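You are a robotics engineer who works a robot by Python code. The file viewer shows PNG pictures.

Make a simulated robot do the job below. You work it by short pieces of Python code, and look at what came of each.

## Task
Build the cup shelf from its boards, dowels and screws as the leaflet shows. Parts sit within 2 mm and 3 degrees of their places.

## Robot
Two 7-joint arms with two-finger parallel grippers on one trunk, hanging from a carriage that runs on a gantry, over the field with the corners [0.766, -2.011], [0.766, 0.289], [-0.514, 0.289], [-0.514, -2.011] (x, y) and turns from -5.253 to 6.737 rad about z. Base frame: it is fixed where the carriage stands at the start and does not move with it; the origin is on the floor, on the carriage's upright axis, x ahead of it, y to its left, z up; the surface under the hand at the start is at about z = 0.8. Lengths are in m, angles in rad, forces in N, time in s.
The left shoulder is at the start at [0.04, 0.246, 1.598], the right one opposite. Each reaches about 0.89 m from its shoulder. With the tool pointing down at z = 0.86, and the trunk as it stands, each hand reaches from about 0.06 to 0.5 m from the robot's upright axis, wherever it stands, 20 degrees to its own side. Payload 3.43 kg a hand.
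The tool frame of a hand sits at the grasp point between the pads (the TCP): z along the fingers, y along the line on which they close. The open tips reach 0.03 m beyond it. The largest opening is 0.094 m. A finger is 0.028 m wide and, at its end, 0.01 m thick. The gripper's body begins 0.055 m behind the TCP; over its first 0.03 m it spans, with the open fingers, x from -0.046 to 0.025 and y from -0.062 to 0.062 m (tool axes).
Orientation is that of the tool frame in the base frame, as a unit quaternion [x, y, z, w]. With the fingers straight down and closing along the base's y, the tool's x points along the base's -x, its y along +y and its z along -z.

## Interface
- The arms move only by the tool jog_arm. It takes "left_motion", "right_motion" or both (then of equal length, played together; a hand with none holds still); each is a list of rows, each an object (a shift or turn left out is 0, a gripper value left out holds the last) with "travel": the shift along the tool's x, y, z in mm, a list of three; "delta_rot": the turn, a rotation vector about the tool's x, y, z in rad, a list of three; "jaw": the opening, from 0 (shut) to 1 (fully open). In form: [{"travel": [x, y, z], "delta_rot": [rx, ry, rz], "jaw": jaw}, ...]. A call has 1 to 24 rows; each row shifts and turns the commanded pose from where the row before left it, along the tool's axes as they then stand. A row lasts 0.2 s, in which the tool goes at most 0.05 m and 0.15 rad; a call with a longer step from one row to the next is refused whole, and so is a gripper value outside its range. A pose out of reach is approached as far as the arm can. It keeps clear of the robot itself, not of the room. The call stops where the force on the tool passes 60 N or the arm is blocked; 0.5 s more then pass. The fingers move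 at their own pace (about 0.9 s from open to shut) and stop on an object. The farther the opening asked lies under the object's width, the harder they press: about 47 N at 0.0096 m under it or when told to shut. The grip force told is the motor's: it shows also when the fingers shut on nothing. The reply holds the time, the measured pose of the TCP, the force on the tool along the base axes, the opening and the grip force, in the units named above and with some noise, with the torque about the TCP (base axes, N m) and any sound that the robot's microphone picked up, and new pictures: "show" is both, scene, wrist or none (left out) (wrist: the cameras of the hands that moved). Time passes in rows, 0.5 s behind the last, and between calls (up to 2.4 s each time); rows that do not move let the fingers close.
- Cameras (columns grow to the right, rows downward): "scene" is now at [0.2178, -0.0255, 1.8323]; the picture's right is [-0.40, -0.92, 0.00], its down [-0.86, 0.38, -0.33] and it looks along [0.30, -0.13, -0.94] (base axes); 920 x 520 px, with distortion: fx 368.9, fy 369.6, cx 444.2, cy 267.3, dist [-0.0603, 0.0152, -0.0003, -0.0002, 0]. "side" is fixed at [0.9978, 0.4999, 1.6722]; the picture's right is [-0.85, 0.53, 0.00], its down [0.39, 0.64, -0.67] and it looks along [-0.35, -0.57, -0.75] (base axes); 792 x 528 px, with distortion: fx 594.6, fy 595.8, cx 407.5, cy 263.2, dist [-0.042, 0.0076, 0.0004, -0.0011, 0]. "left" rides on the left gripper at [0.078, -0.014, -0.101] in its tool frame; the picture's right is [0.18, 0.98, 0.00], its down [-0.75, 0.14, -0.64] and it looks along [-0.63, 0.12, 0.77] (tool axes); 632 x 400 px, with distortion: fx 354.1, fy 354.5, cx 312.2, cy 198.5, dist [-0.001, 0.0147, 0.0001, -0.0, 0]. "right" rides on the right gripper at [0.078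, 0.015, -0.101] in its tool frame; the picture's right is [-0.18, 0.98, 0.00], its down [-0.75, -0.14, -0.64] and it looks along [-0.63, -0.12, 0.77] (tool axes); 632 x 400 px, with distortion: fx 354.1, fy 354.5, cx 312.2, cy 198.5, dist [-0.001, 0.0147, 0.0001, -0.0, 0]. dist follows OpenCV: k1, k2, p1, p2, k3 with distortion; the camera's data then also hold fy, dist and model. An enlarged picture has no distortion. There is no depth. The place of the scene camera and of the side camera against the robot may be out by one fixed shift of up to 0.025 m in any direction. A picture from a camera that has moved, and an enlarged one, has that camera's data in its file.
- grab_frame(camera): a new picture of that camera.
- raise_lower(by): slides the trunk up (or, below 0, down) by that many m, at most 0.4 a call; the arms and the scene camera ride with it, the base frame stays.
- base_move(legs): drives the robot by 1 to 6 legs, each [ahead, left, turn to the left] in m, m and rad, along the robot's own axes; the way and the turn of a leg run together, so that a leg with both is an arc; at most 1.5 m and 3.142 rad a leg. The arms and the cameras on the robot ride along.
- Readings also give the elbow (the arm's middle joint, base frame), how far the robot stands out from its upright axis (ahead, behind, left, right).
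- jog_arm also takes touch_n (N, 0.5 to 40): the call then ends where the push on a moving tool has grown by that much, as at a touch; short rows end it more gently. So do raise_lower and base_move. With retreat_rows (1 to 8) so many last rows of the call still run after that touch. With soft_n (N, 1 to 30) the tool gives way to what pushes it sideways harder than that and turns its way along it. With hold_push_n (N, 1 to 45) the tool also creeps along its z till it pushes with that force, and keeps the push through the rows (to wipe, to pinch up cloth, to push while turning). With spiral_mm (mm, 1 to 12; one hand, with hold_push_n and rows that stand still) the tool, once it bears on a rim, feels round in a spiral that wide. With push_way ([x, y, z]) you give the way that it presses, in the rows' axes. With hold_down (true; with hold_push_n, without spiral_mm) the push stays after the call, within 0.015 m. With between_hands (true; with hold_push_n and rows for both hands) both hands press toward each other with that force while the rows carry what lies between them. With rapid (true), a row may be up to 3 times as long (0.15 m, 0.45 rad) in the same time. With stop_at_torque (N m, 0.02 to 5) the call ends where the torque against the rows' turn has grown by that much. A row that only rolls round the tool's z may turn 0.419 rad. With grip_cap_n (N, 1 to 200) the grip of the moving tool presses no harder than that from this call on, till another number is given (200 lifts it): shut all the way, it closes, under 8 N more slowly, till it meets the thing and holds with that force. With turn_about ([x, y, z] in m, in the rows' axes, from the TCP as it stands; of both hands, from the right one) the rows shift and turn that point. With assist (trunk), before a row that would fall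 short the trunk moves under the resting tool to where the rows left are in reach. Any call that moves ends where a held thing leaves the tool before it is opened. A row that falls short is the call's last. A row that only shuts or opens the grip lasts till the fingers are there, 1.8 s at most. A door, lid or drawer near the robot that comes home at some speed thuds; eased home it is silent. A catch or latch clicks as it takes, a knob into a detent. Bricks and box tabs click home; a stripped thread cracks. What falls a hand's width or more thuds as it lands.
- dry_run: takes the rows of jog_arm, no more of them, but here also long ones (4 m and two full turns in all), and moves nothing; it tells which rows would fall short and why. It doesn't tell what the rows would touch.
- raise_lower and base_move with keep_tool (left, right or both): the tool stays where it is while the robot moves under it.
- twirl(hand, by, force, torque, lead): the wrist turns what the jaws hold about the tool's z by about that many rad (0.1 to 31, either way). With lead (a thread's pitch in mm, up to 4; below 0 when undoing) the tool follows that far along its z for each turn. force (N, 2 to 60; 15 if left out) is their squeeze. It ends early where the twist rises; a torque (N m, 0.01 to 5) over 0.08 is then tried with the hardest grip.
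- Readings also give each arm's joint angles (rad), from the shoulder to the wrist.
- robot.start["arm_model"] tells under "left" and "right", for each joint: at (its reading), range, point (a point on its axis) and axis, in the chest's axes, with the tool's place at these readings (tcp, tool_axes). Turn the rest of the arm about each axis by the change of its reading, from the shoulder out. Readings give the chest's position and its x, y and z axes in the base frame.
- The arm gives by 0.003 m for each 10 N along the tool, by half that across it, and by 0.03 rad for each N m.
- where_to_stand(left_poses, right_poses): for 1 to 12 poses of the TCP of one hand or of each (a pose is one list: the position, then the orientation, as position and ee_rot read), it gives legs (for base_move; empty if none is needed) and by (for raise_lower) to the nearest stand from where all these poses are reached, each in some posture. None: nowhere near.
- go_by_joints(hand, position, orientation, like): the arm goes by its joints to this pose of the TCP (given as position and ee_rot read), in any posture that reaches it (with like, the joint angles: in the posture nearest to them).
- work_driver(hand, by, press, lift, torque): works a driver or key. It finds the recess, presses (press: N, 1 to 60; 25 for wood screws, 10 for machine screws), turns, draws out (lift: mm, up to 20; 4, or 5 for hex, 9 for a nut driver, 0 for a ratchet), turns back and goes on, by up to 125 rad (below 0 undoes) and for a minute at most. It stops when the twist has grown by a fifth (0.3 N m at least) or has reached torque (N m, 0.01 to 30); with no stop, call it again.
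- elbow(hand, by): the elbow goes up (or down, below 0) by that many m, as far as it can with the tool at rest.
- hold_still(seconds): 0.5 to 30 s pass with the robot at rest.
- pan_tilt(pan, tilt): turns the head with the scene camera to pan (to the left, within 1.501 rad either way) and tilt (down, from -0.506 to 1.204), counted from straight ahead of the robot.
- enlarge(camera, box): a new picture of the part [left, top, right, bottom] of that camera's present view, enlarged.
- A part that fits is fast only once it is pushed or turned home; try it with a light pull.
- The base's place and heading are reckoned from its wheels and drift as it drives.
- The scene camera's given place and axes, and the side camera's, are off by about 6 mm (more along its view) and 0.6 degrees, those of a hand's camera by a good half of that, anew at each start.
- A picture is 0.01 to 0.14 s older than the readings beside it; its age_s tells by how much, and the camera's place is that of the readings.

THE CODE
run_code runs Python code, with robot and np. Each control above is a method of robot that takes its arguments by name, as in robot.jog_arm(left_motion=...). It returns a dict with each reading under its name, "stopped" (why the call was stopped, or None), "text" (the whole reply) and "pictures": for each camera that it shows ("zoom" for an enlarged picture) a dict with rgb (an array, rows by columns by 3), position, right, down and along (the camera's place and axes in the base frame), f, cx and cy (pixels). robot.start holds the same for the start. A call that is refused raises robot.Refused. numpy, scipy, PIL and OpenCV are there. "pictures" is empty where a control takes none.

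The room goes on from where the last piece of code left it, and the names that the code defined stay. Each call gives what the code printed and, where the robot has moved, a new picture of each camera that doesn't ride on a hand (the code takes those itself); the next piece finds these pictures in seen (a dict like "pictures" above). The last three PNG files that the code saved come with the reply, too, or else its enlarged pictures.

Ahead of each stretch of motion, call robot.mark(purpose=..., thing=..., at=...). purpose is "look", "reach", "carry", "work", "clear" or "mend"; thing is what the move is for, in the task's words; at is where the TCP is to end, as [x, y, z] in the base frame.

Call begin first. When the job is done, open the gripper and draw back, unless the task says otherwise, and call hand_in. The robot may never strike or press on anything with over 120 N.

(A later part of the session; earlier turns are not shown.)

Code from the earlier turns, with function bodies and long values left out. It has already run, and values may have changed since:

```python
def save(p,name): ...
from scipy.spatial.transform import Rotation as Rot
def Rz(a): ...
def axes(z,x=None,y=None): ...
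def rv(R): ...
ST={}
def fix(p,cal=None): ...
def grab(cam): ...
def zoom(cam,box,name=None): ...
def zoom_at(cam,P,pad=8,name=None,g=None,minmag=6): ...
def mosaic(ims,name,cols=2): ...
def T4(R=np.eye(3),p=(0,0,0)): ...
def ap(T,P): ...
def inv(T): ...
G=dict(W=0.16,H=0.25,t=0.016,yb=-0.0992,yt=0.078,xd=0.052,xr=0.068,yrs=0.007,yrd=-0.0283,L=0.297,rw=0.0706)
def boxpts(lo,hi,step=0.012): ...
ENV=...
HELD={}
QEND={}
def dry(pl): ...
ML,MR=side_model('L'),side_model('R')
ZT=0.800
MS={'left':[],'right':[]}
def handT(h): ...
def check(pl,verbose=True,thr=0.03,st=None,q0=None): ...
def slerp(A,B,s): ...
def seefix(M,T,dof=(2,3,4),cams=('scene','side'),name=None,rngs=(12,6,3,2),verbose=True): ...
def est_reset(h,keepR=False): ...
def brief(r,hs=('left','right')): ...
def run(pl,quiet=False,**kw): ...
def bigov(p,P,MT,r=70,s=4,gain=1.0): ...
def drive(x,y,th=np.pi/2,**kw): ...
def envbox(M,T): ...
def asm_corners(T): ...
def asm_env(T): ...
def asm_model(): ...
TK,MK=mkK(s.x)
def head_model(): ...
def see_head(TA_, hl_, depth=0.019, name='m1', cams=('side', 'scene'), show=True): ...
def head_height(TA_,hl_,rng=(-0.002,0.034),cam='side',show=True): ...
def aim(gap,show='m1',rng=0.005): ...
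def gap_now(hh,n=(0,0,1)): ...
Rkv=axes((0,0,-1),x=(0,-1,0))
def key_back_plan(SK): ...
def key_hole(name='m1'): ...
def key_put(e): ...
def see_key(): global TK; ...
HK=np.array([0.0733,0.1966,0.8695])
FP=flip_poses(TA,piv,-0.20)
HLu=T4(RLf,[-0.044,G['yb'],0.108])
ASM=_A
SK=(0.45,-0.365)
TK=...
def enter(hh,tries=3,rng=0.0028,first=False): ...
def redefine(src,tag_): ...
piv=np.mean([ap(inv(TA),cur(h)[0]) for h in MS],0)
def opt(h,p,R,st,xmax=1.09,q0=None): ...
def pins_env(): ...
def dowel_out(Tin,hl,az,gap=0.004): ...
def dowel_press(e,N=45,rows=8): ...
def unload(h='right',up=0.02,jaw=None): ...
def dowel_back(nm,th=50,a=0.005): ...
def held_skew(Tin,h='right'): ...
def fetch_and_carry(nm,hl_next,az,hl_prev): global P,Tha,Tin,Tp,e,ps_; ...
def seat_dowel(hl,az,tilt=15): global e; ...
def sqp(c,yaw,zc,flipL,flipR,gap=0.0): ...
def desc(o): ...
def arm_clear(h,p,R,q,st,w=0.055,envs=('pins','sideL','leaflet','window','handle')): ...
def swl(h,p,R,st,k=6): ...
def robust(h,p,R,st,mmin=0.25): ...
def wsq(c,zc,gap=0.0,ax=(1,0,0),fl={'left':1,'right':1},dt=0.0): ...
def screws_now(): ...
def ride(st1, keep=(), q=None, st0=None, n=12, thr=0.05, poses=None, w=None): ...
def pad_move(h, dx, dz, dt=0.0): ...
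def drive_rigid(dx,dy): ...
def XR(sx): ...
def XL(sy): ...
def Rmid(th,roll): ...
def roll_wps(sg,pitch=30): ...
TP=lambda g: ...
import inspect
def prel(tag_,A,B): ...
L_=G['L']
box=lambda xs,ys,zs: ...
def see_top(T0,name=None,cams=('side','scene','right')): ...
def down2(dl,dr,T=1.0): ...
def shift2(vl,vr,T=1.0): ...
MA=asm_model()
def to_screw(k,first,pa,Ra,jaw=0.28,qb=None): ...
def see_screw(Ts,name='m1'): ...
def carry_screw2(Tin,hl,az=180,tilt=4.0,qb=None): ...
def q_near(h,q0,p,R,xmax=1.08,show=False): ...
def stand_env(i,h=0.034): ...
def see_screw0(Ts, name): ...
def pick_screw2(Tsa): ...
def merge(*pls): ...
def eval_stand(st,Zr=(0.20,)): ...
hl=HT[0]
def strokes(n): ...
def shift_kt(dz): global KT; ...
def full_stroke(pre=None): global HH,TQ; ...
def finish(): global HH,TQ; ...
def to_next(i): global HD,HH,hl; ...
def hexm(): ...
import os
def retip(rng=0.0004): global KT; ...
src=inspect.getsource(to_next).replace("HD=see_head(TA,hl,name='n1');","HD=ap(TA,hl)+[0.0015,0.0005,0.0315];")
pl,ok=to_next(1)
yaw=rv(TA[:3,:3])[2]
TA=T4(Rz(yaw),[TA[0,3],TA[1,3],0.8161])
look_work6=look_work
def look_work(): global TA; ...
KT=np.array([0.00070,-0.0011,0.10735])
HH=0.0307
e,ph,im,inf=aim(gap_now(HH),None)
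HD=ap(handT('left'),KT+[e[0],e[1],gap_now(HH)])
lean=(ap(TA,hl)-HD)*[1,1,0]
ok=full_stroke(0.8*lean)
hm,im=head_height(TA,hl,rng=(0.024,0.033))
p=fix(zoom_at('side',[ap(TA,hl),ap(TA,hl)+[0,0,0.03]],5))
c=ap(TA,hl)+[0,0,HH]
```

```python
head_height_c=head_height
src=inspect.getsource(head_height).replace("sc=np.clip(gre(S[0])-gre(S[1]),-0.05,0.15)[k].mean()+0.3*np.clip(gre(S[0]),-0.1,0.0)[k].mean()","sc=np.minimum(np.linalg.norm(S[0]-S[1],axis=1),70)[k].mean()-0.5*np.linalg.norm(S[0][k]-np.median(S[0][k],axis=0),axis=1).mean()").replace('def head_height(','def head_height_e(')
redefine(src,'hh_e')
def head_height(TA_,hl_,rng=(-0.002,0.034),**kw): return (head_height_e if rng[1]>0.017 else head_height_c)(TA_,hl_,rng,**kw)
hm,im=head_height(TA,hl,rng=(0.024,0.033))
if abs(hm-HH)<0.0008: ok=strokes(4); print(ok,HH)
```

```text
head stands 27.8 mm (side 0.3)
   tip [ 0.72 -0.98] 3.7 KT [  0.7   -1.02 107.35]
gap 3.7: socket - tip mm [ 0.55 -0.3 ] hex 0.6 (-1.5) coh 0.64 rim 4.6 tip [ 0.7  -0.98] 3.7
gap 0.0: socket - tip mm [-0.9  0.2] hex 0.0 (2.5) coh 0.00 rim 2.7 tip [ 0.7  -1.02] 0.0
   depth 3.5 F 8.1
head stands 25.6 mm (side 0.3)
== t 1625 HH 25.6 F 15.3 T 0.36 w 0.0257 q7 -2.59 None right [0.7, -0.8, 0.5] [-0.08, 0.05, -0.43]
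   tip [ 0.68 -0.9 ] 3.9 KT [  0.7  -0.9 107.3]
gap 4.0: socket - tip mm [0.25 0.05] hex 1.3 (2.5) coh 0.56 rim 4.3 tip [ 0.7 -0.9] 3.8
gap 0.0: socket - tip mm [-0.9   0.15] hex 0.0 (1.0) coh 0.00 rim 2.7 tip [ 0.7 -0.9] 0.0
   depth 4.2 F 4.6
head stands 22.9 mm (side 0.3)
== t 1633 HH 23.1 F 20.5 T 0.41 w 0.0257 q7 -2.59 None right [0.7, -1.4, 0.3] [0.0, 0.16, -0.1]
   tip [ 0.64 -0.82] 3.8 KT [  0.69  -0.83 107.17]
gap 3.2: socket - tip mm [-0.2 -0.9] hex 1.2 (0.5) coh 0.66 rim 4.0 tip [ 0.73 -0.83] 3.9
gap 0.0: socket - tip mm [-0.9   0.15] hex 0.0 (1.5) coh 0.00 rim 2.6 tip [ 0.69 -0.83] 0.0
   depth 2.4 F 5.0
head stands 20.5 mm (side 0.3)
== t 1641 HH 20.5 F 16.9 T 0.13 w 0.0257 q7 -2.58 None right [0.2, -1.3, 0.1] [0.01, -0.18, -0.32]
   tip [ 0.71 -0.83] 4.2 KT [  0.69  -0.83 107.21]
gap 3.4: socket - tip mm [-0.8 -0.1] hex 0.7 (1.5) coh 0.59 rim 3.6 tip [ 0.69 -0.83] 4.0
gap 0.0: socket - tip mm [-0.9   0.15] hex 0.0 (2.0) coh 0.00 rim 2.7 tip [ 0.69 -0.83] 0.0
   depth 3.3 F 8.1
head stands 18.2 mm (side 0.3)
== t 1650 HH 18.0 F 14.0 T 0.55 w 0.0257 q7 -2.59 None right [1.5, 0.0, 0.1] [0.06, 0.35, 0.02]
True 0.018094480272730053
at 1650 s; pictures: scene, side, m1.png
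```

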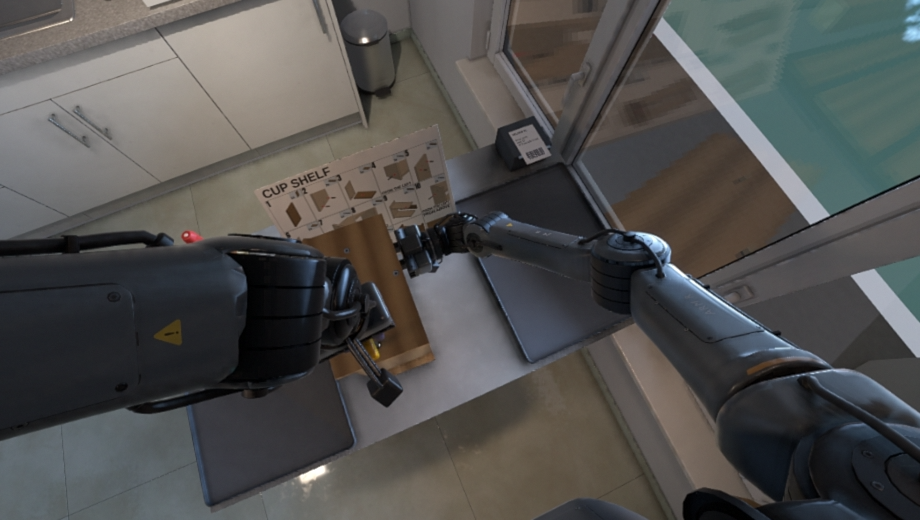

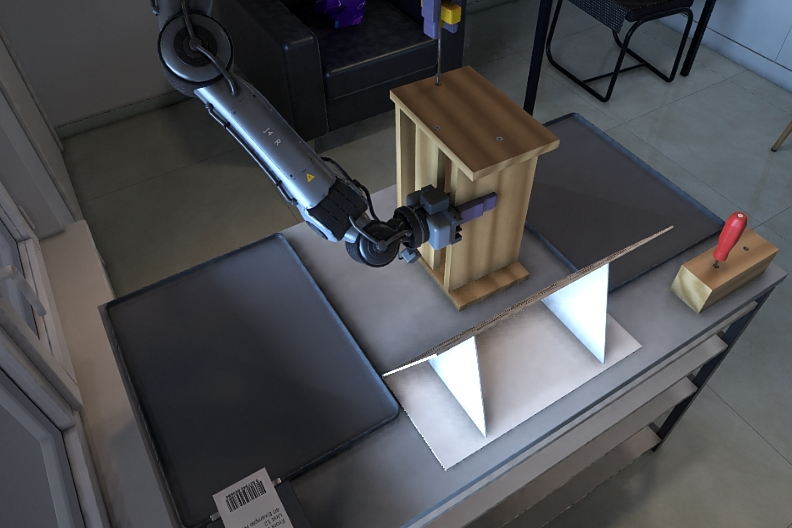

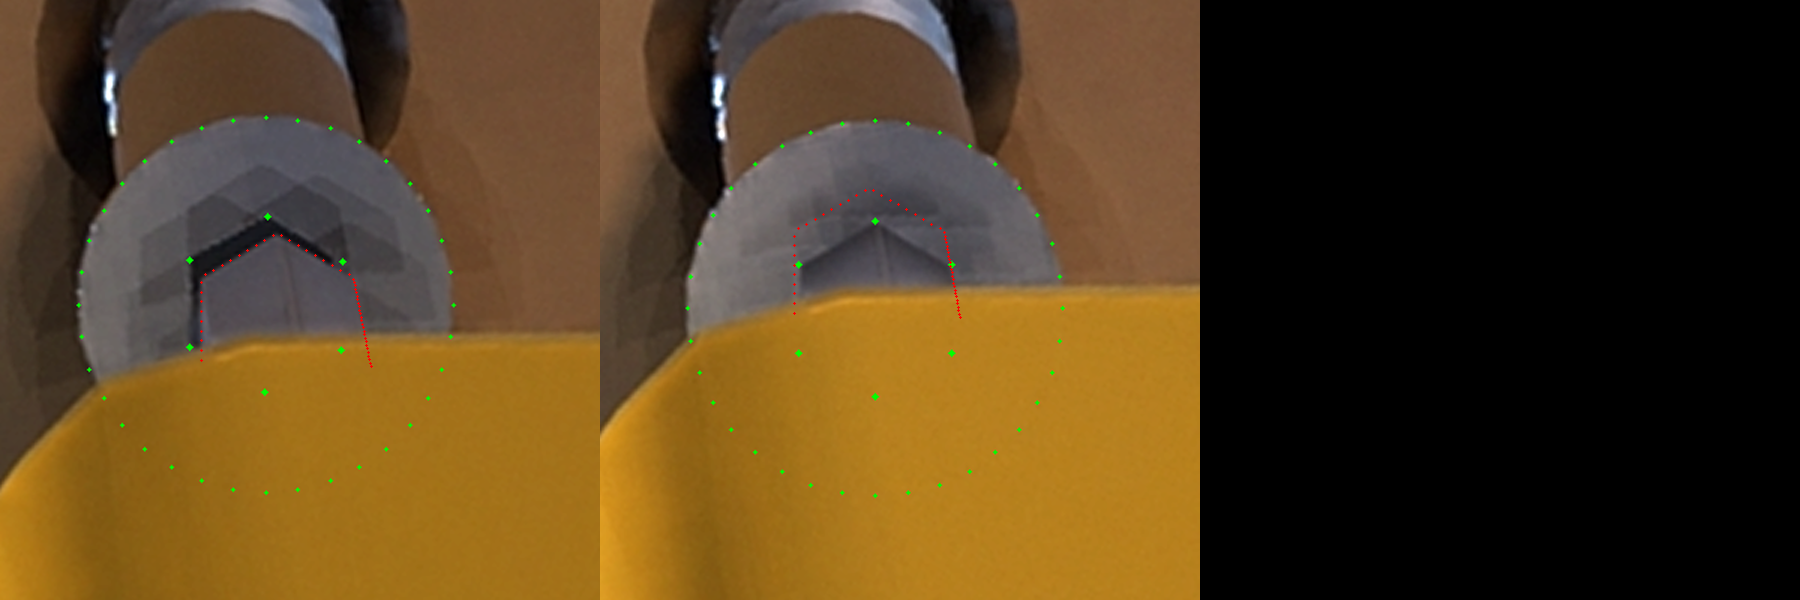

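```python
ok=strokes(6); print(ok,HH)
```

```text
tip [ 0.71 -0.79] 3.7 KT [  0.69  -0.79 107.21]
gap 3.8: socket - tip mm [0.8  0.65] hex 0.9 (-0.5) coh 0.74 rim 4.7 tip [ 0.69 -0.79] 3.7
gap 0.0: socket - tip mm [-0.9  0.1] hex -12.5 (2.0) coh 0.16 rim 2.7 tip [ 0.69 -0.79] 0.0
   depth 2.7 F 6.9
head stands 15.6 mm (side 0.3)
== t 1659 HH 15.6 F 16.3 T 0.64 w 0.0257 q7 -2.59 None right [1.1, 0.3, 0.0] [0.0, 0.2, -0.16]
   tip [ 0.67 -0.91] 3.6 KT [  0.69  -0.79 107.21]
gap 3.5: socket - tip mm [-0.5 -0.6] hex 0.1 (0.5) coh 0.54 rim 3.9 tip [ 0.69 -0.91] 3.7
gap 0.0: socket - tip mm [-0.95  0.1 ] hex 0.0 (1.5) coh 0.00 rim 2.7 tip [ 0.69 -0.79] 0.0
   depth 2.9 F 5.6
head stands 13.1 mm (side 0.3)
== t 1670 HH 13.1 F 20.4 T 0.71 w 0.0257 q7 -2.58 None right [1.0, 0.4, -0.2] [0.03, 0.21, -0.2]
   tip [ 0.67 -0.87] 3.4 KT [  0.69  -0.79 107.21]
gap 3.4: socket - tip mm [ 0.9  -0.65] hex 0.3 (-3.5) coh 0.68 rim 4.8 tip [ 0.69 -0.79] 3.4
gap 0.0: socket - tip mm [-0.95  0.15] hex 0.0 (0.0) coh 0.00 rim 2.8 tip [ 0.69 -0.79] 0.0
   depth 1.9 F 6.8
head stands 10.6 mm (side 0.3)
== t 1678 HH 10.6 F 16.7 T 0.64 w 0.0257 q7 -2.58 None right [1.5, 1.0, 0.2] [0.14, 0.59, 0.12]
   tip [ 0.67 -0.79] 3.7 KT [  0.69  -0.75 107.21]
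gap 3.7: socket - tip mm [-0.85 -0.1 ] hex 2.2 (-2.0) coh 0.52 rim 4.0 tip [ 0.69 -0.83] 3.8
gap 0.0: socket - tip mm [-1.   0.1] hex 0.0 (0.0) coh 0.00 rim 2.8 tip [ 0.69 -0.75] 0.0
   depth 2.5 F 8.4
head stands 7.9 mm (side 0.3)
== t 1688 HH 8.1 F 15.1 T 0.94 w 0.0257 q7 -2.57 None right [1.2, -1.6, 1.3] [0.01, -0.72, 0.1]
   tip [ 0.67 -0.75] 3.6 KT [  0.69  -0.75 107.21]
gap 3.3: socket - tip mm [ 0.35 -0.1 ] hex -0.6 (-2.5) coh 0.61 rim 4.6 tip [ 0.65 -0.75] 3.6
gap 0.0: socket - tip mm [-0.95  0.1 ] hex 0.0 (1.5) coh 0.00 rim 2.9 tip [ 0.69 -0.75] 0.0
   depth 2.3 F 6.1
head stands 5.5 mm (side 0.3)
== t 1698 HH 5.5 F 17.0 T 0.97 w 0.0257 q7 -2.58 None right [0.9, -0.4, -0.3] [0.0, 0.21, -0.26]
   tip [ 0.63 -0.83] 3.5 KT [  0.69  -0.75 107.21]
gap 2.5: socket - tip mm [ 0.15 -1.05] hex 0.0 (-1.0) coh 0.59 rim 4.4 tip [ 0.61 -0.79] 3.5
gap 0.0: socket - tip mm [-1.05  0.15] hex 0.0 (0.5) coh 0.00 rim 2.9 tip [ 0.69 -0.75] 0.0
   depth 2.5 F 1.9
head stands 3.0 mm (side 0.3)
== t 1707 HH 3.0 F 21.7 T 1.06 w 0.0256 q7 -2.57 None right [1.3, 0.2, 0.5] [0.05, 0.73, 0.0]
True 0.0030483802756086325
at 1707 s; pictures: scene, side, m1.png
```

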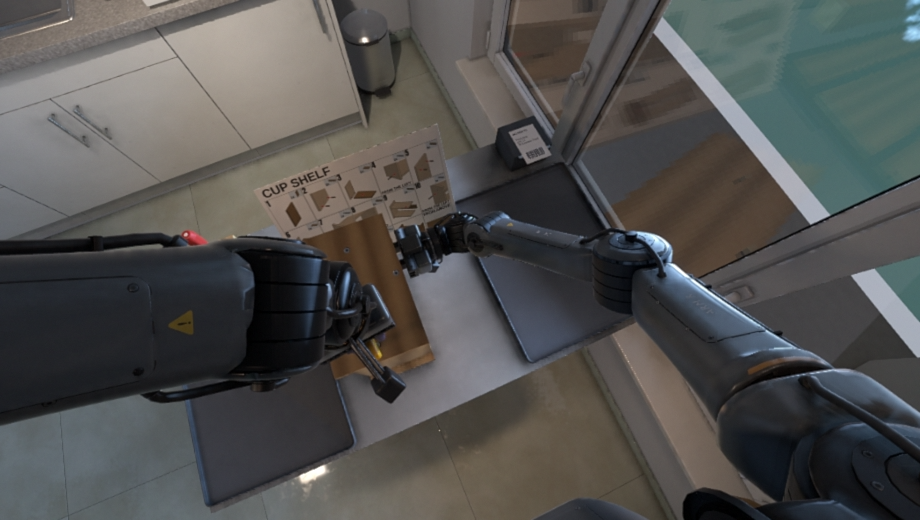

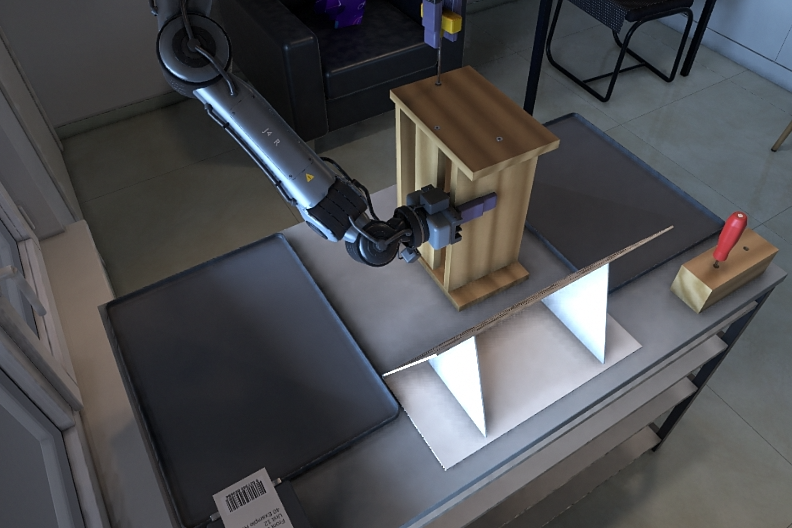

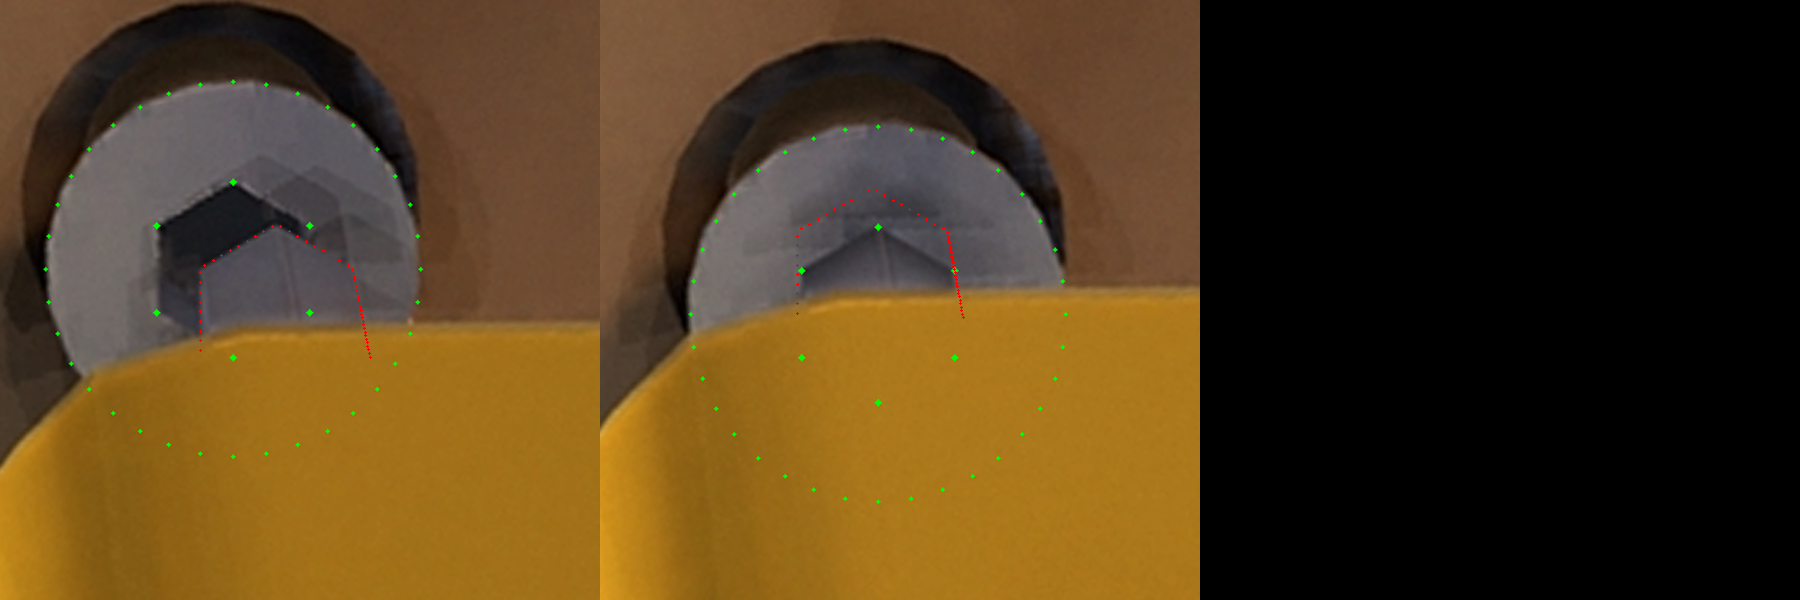

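```python
ok=finish(); brief(dict(text=''))
```

```text
tip [ 0.63 -0.87] 3.6 KT [  0.69  -0.71 107.21]
gap 3.9: socket - tip mm [ 0.5 -0.3] hex -1.5 (-1.0) coh 0.68 rim 4.9 tip [ 0.65 -0.87] 3.5
gap 0.0: socket - tip mm [-1.   -0.05] hex -26.0 (2.5) coh 0.32 rim 2.9 tip [ 0.69 -0.71] 0.0
   depth 3.1 F 4.8
head stands 0.3 mm (side 0.3)
== HH 0.5 F 18.8 T 1.14 None
   tip [ 0.51 -0.87] 3.3 KT [  0.69  -0.83 107.21]
gap 3.6: socket - tip mm [-1.6 -0.1] hex -2.0 (-26.5) coh 0.57 rim 3.6 tip [ 0.53 -0.87] 3.2
gap 0.0: socket - tip mm [-1.   0.1] hex 22.1 (1.5) coh 0.64 rim 3.0 tip [ 0.69 -0.83] 0.0
   depth 2.9 F 4.3
   wound up F 18.3 T 1.12
   turned 2.17 F 0.2 T 0.03 w 0.0260 ['stopped in row 17 (left hand): the torque grew by the amount asked; the commanded pose is now the measured one']
head stands -0.2 mm (side 0.3)
True 2.174525663690113 -0.00043987924916076516
left p [ 0.4994 -0.2308  1.2343] F [-1.9, 0.5, 0.2] T [0.04, 0.11, 0.03] w 0.0260 gf 47 q [ 2.12  0.15 -2.1   2.18 -0.92  0.23  0.58] | off mm [0. 0. 0.] mrad [0. 0. 0.]
right p [ 0.54   -0.0552  1.0198] F [1.0, -1.9, 0.3] T [-0.05, -0.42, -0.41] w 0.0202 gf 47 q [ 0.73  0.35 -1.47  0.82 -0.13  1.08  0.65] | off mm [ 1.7  0.8 -1.8] mrad [  1.  11. -45.]
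   [''] chest z 1.4985
at 1725 s; pictures: scene, side, m1.png, n1.png
```

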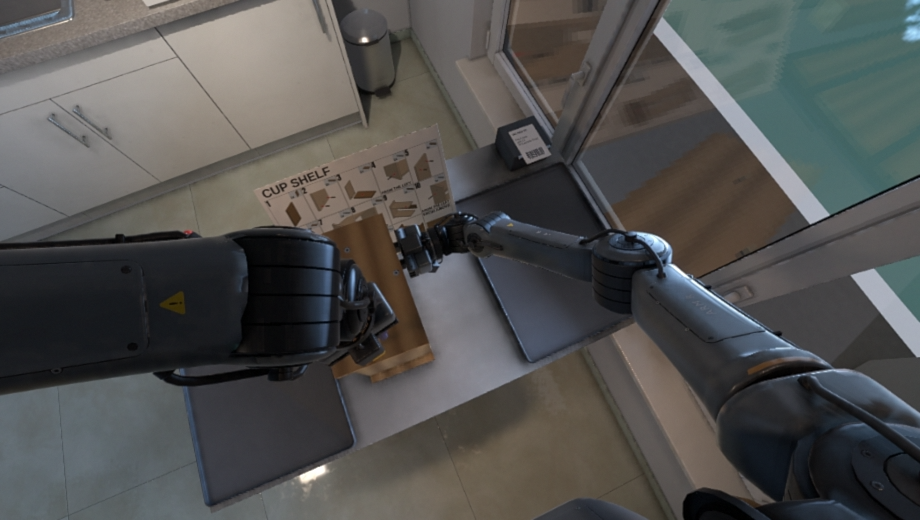

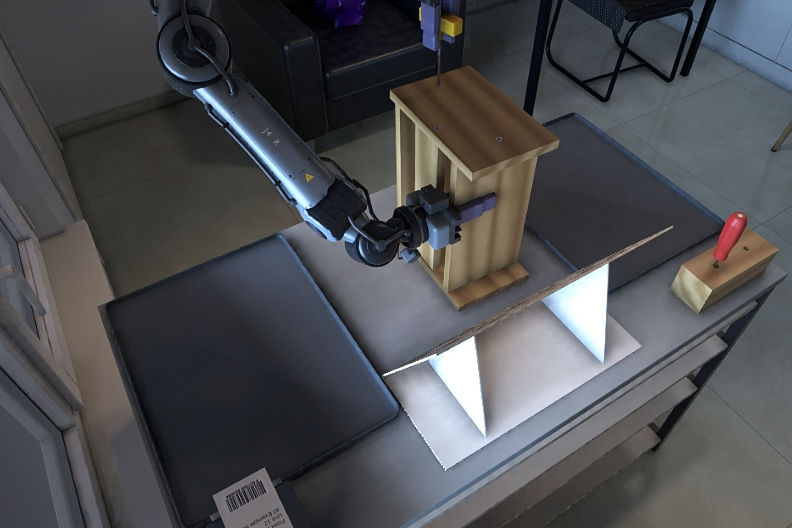

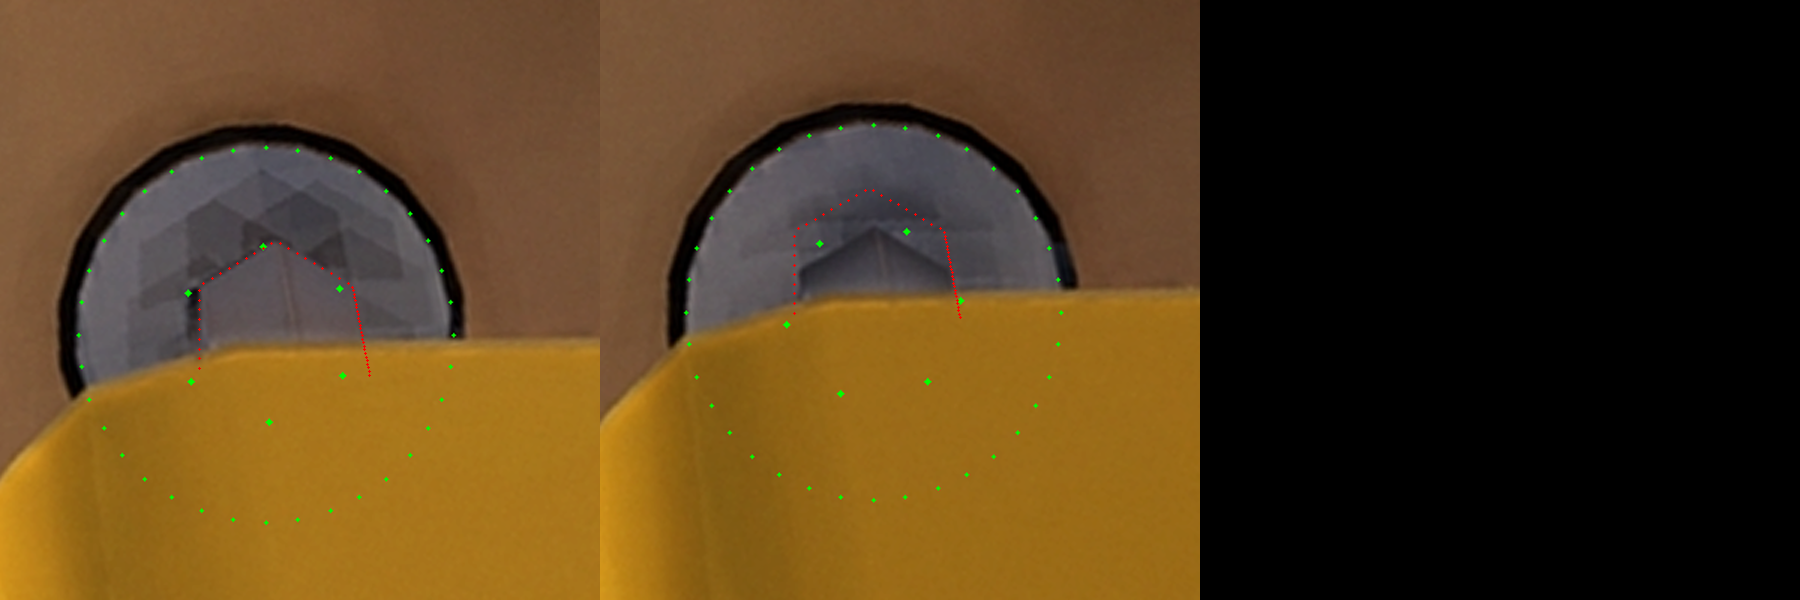

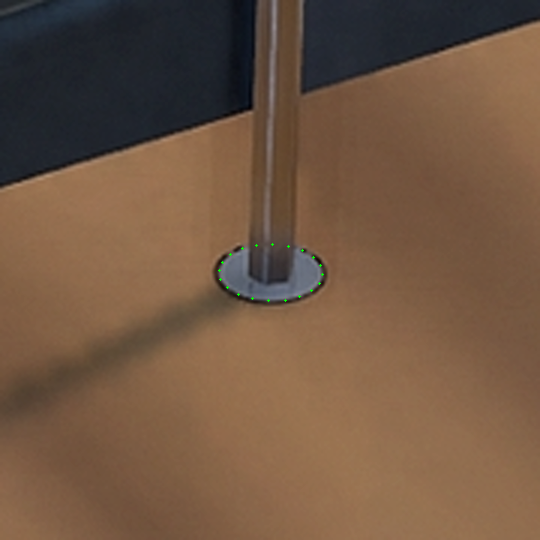

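```python
ENV.pop('scr1',None)
for h in MS: est_reset(h)
HELD['left']=np.vstack([np.linspace([0,0,0],KT,12),boxpts([-0.0375,-0.01,-0.022],[0.0375,0.01,0.001])])
print(np.round(Rkv,3))
pl=key_back_plan(SK); rep=check(pl,thr=0.03); r=dry(pl)
rep,qq=ride([SK[0],SK[1],np.pi/2,ST['chest position'][2]],keep=('right',),q={'left':QEND['left']})
```

```text
[[ 0. -1.  0.]
 [-1. -0.  0.]
 [ 0. -0. -1.]]
left 25 rows, margin 0.25 (j4@6), short 0.000, q [ 1.31  0.64 -1.92  0.97 -1.04  0.1   1.97] elbow [ 0.11 -0.24  1.41]
  near: ['left held-sideR 1mm@0', 'left held-shA 17mm@0']
dry: every row is in reach
  ride: ['right fing-shB 2mm@1.0', 'right body-shB 8mm@0.8', 'right body-rail 12mm@0.2', 'left fing-red 26mm@0.8', 'left held-stand 27mm@0.8', 'right fing-rail 27mm@0.0', 'right cam-shB 34mm@1.0', 'left held-red 37mm@0.7', 'right flange-shB 45mm@0.8', 'right cam-rail 47mm@0.0']
     left q [ 1.31  0.64 -1.92  0.97 -1.04  0.1   1.97] tcp [0.073 0.198 1.007] elbow [ 0.03 -0.05  1.41] m 9.00
     right q [ 0.34  0.83 -1.3   1.52 -0.23  0.88  0.37] tcp [ 0.539 -0.055  1.019] elbow [ 0.93 -0.23  1.27] m 0.75
at 1725 s; pictures: scene, side
```

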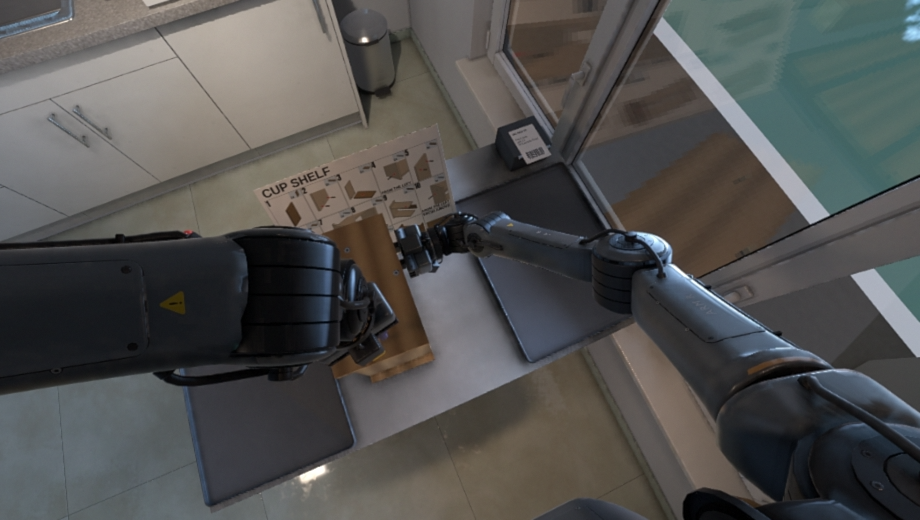

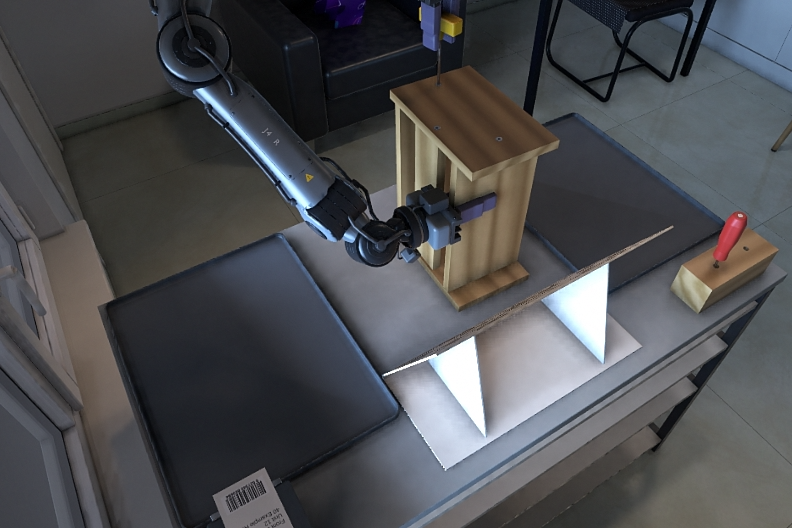

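```python
robot.mark(purpose='carry',thing='hex key',at=[float(HK[0]),float(HK[1]),0.915]); r=run(pl)
if not r['stopped']:
    # joints and leaflet, while the view is free
    look_work6(); print(np.round(TA[:3,3],4),np.round(np.degrees(rv(TA[:3,:3])),2))
    g_=grab('scene'); zl=zoom('scene',[350,150,470,260],None); save(zl['rgb'],'leaf315.png')
    rep,qq=ride([SK[0],SK[1],np.pi/2,ST['chest position'][2]],keep=('right',))
    if all(v[0]>0.015 for k,v in rep.items() if k[0]=='left'):
        r=drive(*SK,keep_tool='right'); e=key_hole('m316')
```

```text
left p [ 0.1546 -0.0005  1.005 ] F [-0.5, -0.1, -0.2] T [-0.01, 0.01, -0.01] w 0.0259 gf 47 q [ 1.37  0.62 -2.07  1.   -0.96  0.18  2.05] | off mm [ 0.2 -2.7 -1.7] mrad [-4. -5.  1.]
   ['time: 1731.3'] chest z 1.5011
[ 0.5024 -0.1317  0.8162] [-0.02 -0.08 -2.37]
  ride: ['right fing-shB 1mm@1.0', 'right body-shB 9mm@0.9', 'right body-rail 13mm@0.2', 'left held-stand 25mm@0.9', 'left fing-red 27mm@0.8', 'right fing-rail 27mm@0.0', 'right cam-shB 34mm@1.0', 'left held-red 37mm@0.7', 'right flange-shB 46mm@0.8', 'right cam-rail 47mm@0.0']
     left q [ 1.37  0.62 -2.07  1.   -0.96  0.18  2.05] tcp [0.073 0.195 1.005] elbow [ 0.03 -0.04  1.43] m 9.00
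     right q [ 0.34  0.83 -1.3   1.5  -0.22  0.9   0.37] tcp [ 0.539 -0.054  1.02 ] elbow [ 0.92 -0.23  1.27] m 0.74
left p [0.0735 0.1897 1.0057] F [0.3, 0.0, -0.3] T [-0.03, 0.02, -0.01] w 0.0258 gf 47 q [ 1.37  0.62 -2.07  1.   -0.96  0.18  2.05] | off mm [0. 0. 0.] mrad [0. 0. 0.]
right p [ 0.5388 -0.0603  1.0206] F [1.8, 3.6, 0.4] T [0.0, 1.18, -0.56] w 0.0202 gf 47 q [ 0.43  0.84 -1.47  1.51 -0.04  0.9   0.48] | off mm [0.4 0.7 0.1] mrad [0. 0. 0.]
   ['time: 1737.0'] chest z 1.5006
   stand [ 0.4516 -0.3718  1.5652  1.5006]
hole - tip mm [ -0.    8.2 -29.2] by pose [ -0.8   7.7 -29.2]
at 1737 s; pictures: scene, side, leaf315.png, m316.png
```

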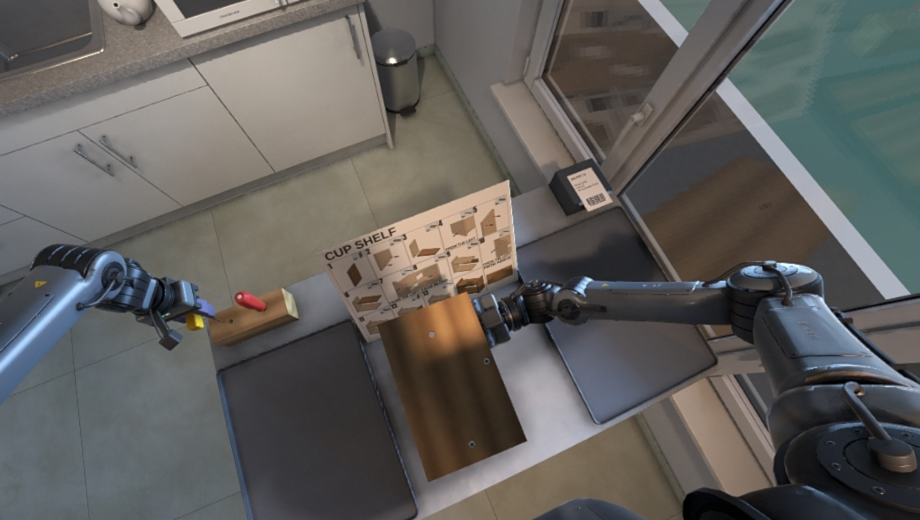

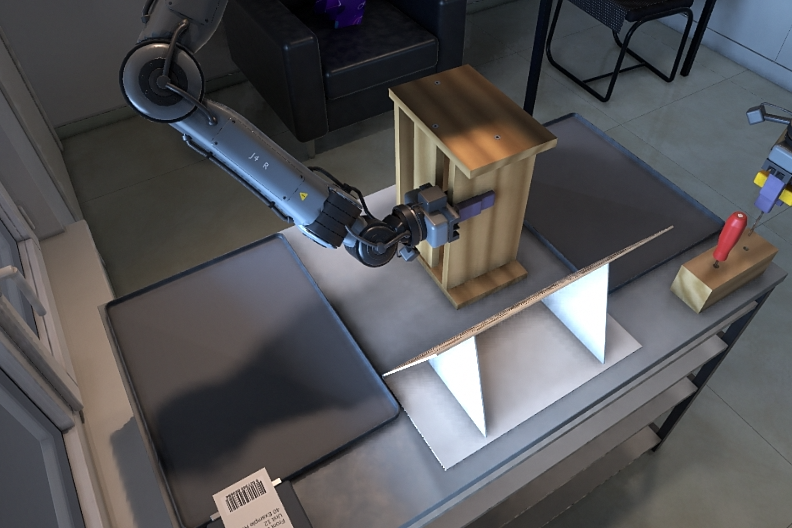

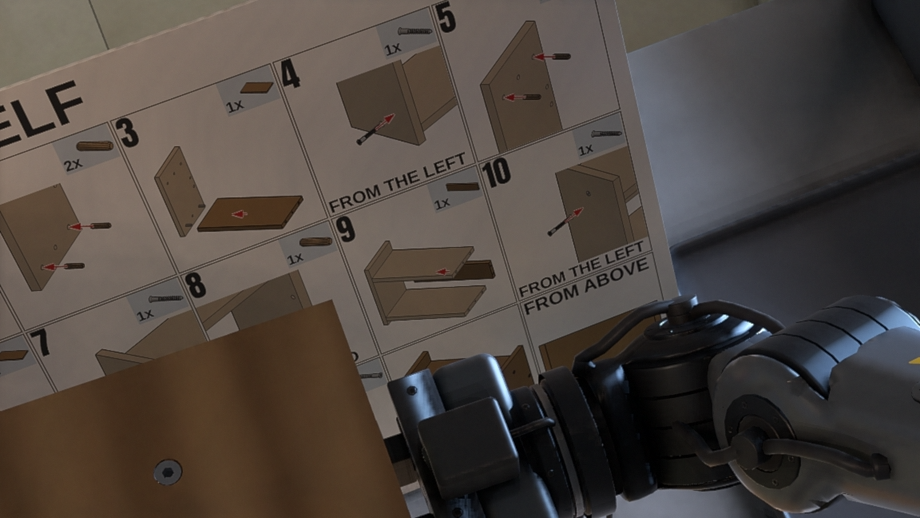

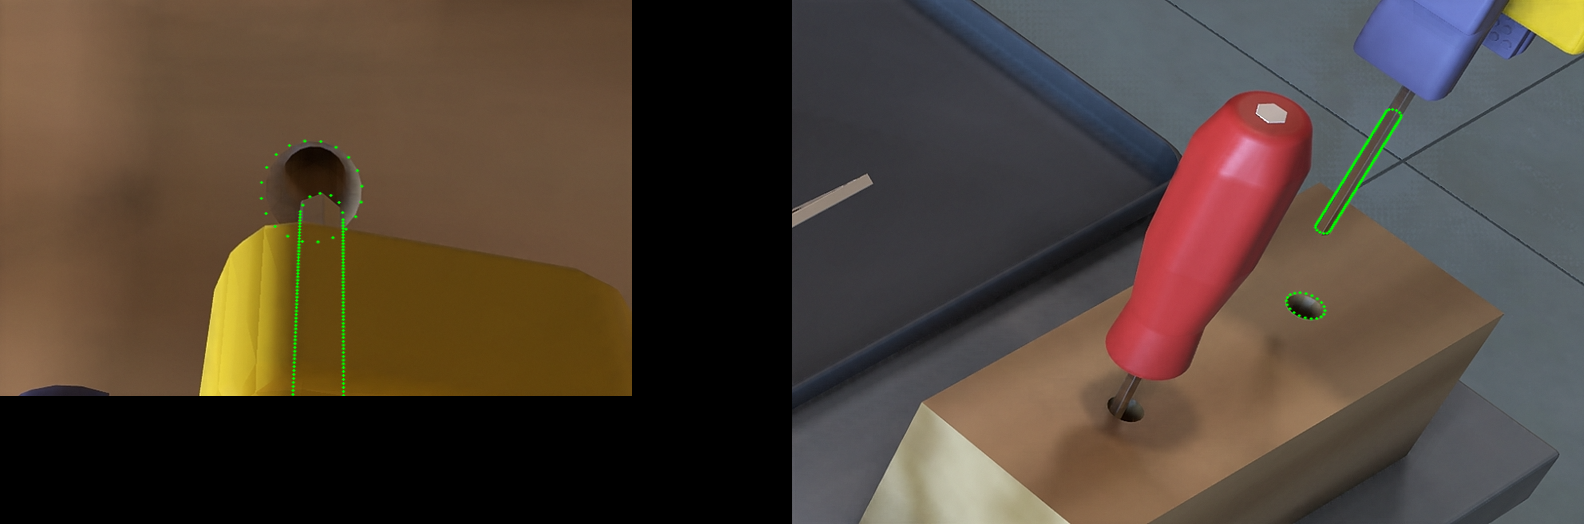

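```python
src=inspect.getsource(key_put).replace("t[2]=0.9178","t[2]=0.9178-(0.1103-KT[2])"); redefine(src,'key_put2')
ok=key_put(np.array([-0.0003,0.0080,0])); print(ok)
if ok: see_key(); print(np.round(TK[:3,3],4))
```

```text
left p [0.0724 0.1974 0.9147] F [0.7, -0.2, -1.3] T [0.01, 0.02, 0.02] w 0.0258 gf 46 q [ 1.12  0.34 -2.14  0.44 -0.83  0.39  1.96] | off mm [-0.8 -0.3 -0. ] mrad [-0. -0. -0.]
   ['time: 1739.2'] chest z 1.5007
left p [0.0724 0.1982 1.0051] F [0.3, 0.7, -0.1] T [-0.03, -0.05, 0.02] w 0.0468 gf 0 q [ 1.36  0.59 -2.05  0.94 -0.97  0.19  2.02] | off mm [-0.8  0.5  0.4] mrad [0. 0. 0.]
   ['time: 1742.1'] chest z 1.4999
True
   side 62 pts, median |e| 0.30 px
   scene 39 pts, median |e| 0.33 px
   left 79 pts, median |e| 0.11 px
  pose [0.0699 0.1955 0.935 ] euler zyx deg [ -89.17    0.65 -174.73]
[0.0699 0.1955 0.935 ]
at 1742 s; pictures: scene, side, m1.png
```

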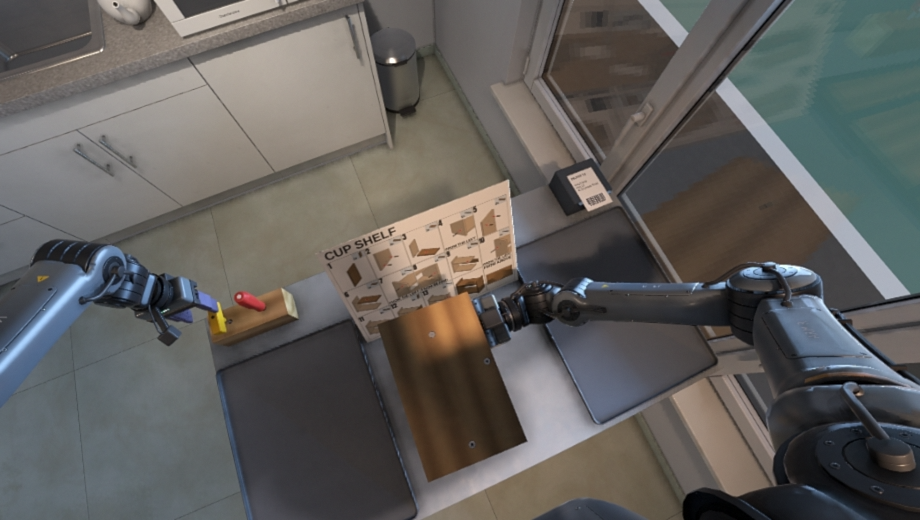

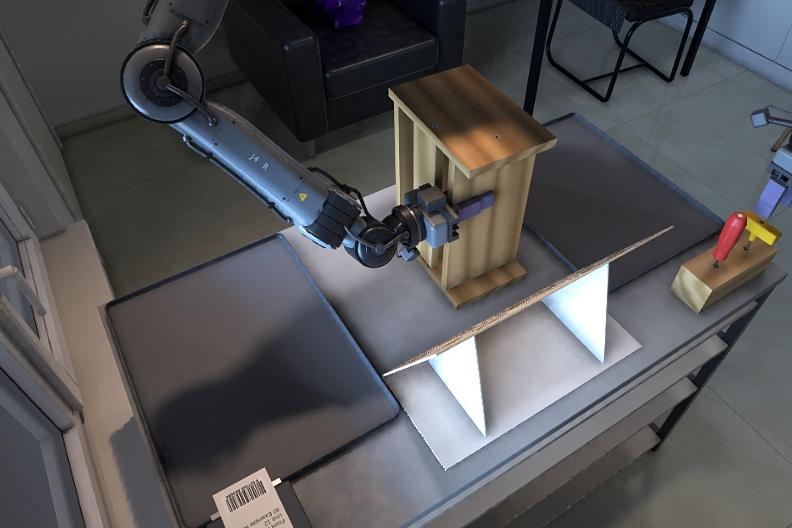

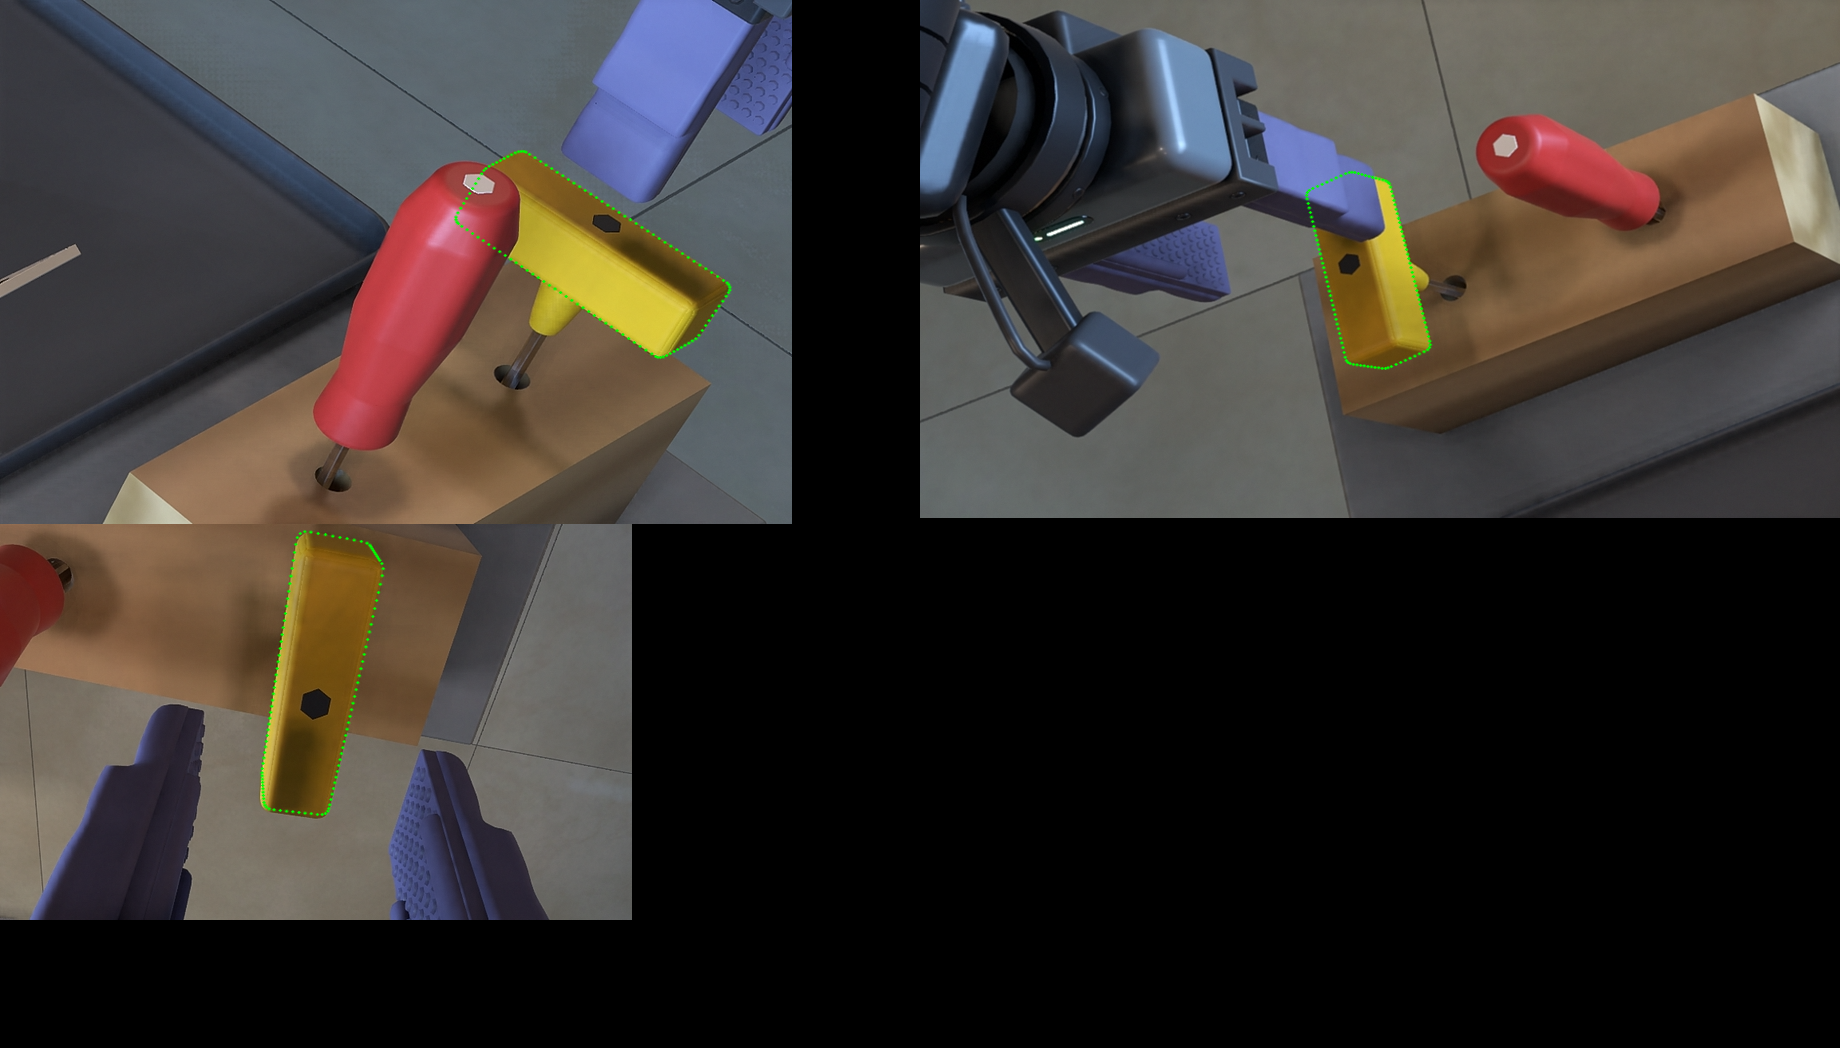

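```python
zl=zoom('scene',[410,230,530,310],None); save(zl['rgb'],'leaf317.png')
import glob; print(sorted([f for f in glob.glob('*.png') if not f[0].isdigit()],key=os.path.getmtime)[:25])
```

```text
        out.append(T4(R,[P0[0,3]+(x1-P0[0,3])*s,P0[1,3]+(y1-P0[1,3])*s+BULGE*np.sin(np.pi*s),ZT-low+(clear if 0<k<n else 0)]))
    return out

['l.png', 'r.png', 's_hw.png', 's_side1.png', 's_boards.png', 's_tools.png', 'h_tray.png', 'h_tools.png', 'h_l1.png', 'h_l2.png', 'h_l3.png', 'l_l1.png', 'l_l2.png', 'l_l3.png', 'page_h.png', 'page_l.png', 'page_h2.png', 'o_h.png', 'o_s.png', 's_screw.png', 's_rfing.png', 's_lfing.png', 'page2.png', 'a.png', 'b.png']
at 1742 s; pictures: leaf317.png
```

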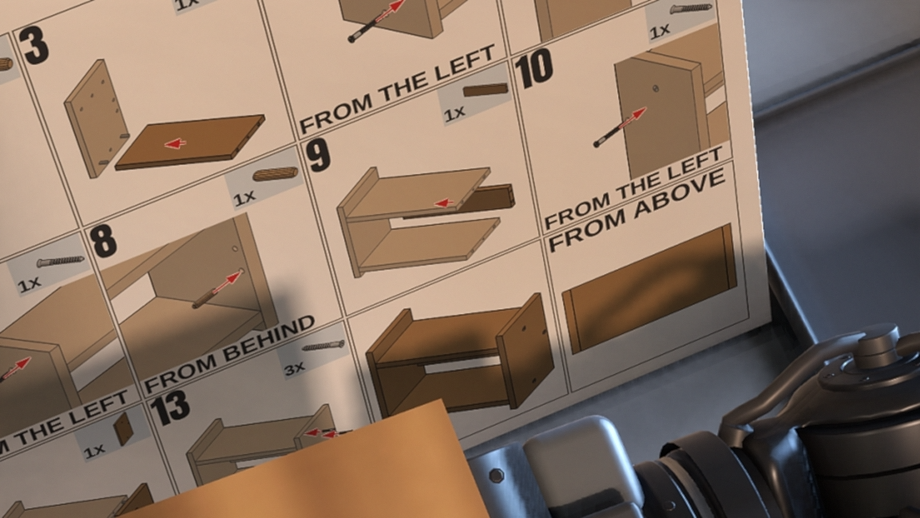

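```python
ENV['key']=envbox(MK,TK)
look_work6(); print(np.round(TA[:3,3],4),np.round(np.degrees(rv(TA[:3,:3])),2))
ASM['sideR']=(MR,T4(np.eye(3),[0,0,L_+0.0002])); MA=asm_model()
piv=np.array([0,0,L_/2]); XP=T4(np.eye(3),piv); RLu=HLu[:3,:3]
PALL=np.vstack([ap(Xa,boxpts(*M['boxes'][0])) for M,Xa in ASM.values()])
def quarter_poses(T0,x1=0.515,y1=-0.18,n=6,clear=0.028,bulge=-0.028):
    P0=T0@XP; R1=Rot.from_rotvec([np.pi/2,0,0]).as_matrix(); out=[]
    for k in range(n+1):
        s=k/n; R=slerp(P0[:3,:3],R1,s); low=((asm_corners(np.eye(4))-piv)@R.T)[:,2].min()
        out.append(T4(R,[P0[0,3]+(x1-P0[0,3])*s,P0[1,3]+(y1-P0[1,3])*s+bulge*np.sin(np.pi*s),ZT-low+(clear if 0<k<n else 0)]))
    return out
FP=quarter_poses(TA); print(np.round([T[:3,3] for T in FP],3))
XRg=inv(TA)@handT('right'); print(np.round(XRg[:3,3],4))
for st in ([0.51,-0.47,np.pi/2,1.5],[0.51,-0.50,np.pi/2,1.5],[0.52,-0.52,np.pi/2,1.5]):
    for ZLg in (0.13,0.16):
        XLg=T4(RLu,[-0.044,G['yt'],ZLg]); out=[]
        for h,X in (('left',XLg),('right',XRg)):
            out.append([round(float(opt(h,(T@inv(XP)@X)[:3,3],(T@inv(XP)@X)[:3,:3],st)[0]),2) for T in FP[::2]])
        print(st[:2],ZLg,out)
```

```text
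Traceback (most recent call last):
  File "code420", line 1, in <module>
    ENV['key']=envbox(MK,TK)
               ~~~~~~^^^^^^^
  File "code96", line 3, in envbox
    def envbox(M,T): return (T,np.array(M['boxes'][0][0]),np.array(M['boxes'][0][1]))
                                        ~~~~~~~~~~^^^
IndexError: list index out of range
at 1742 s; pictures: none, as the robot has not moved
```

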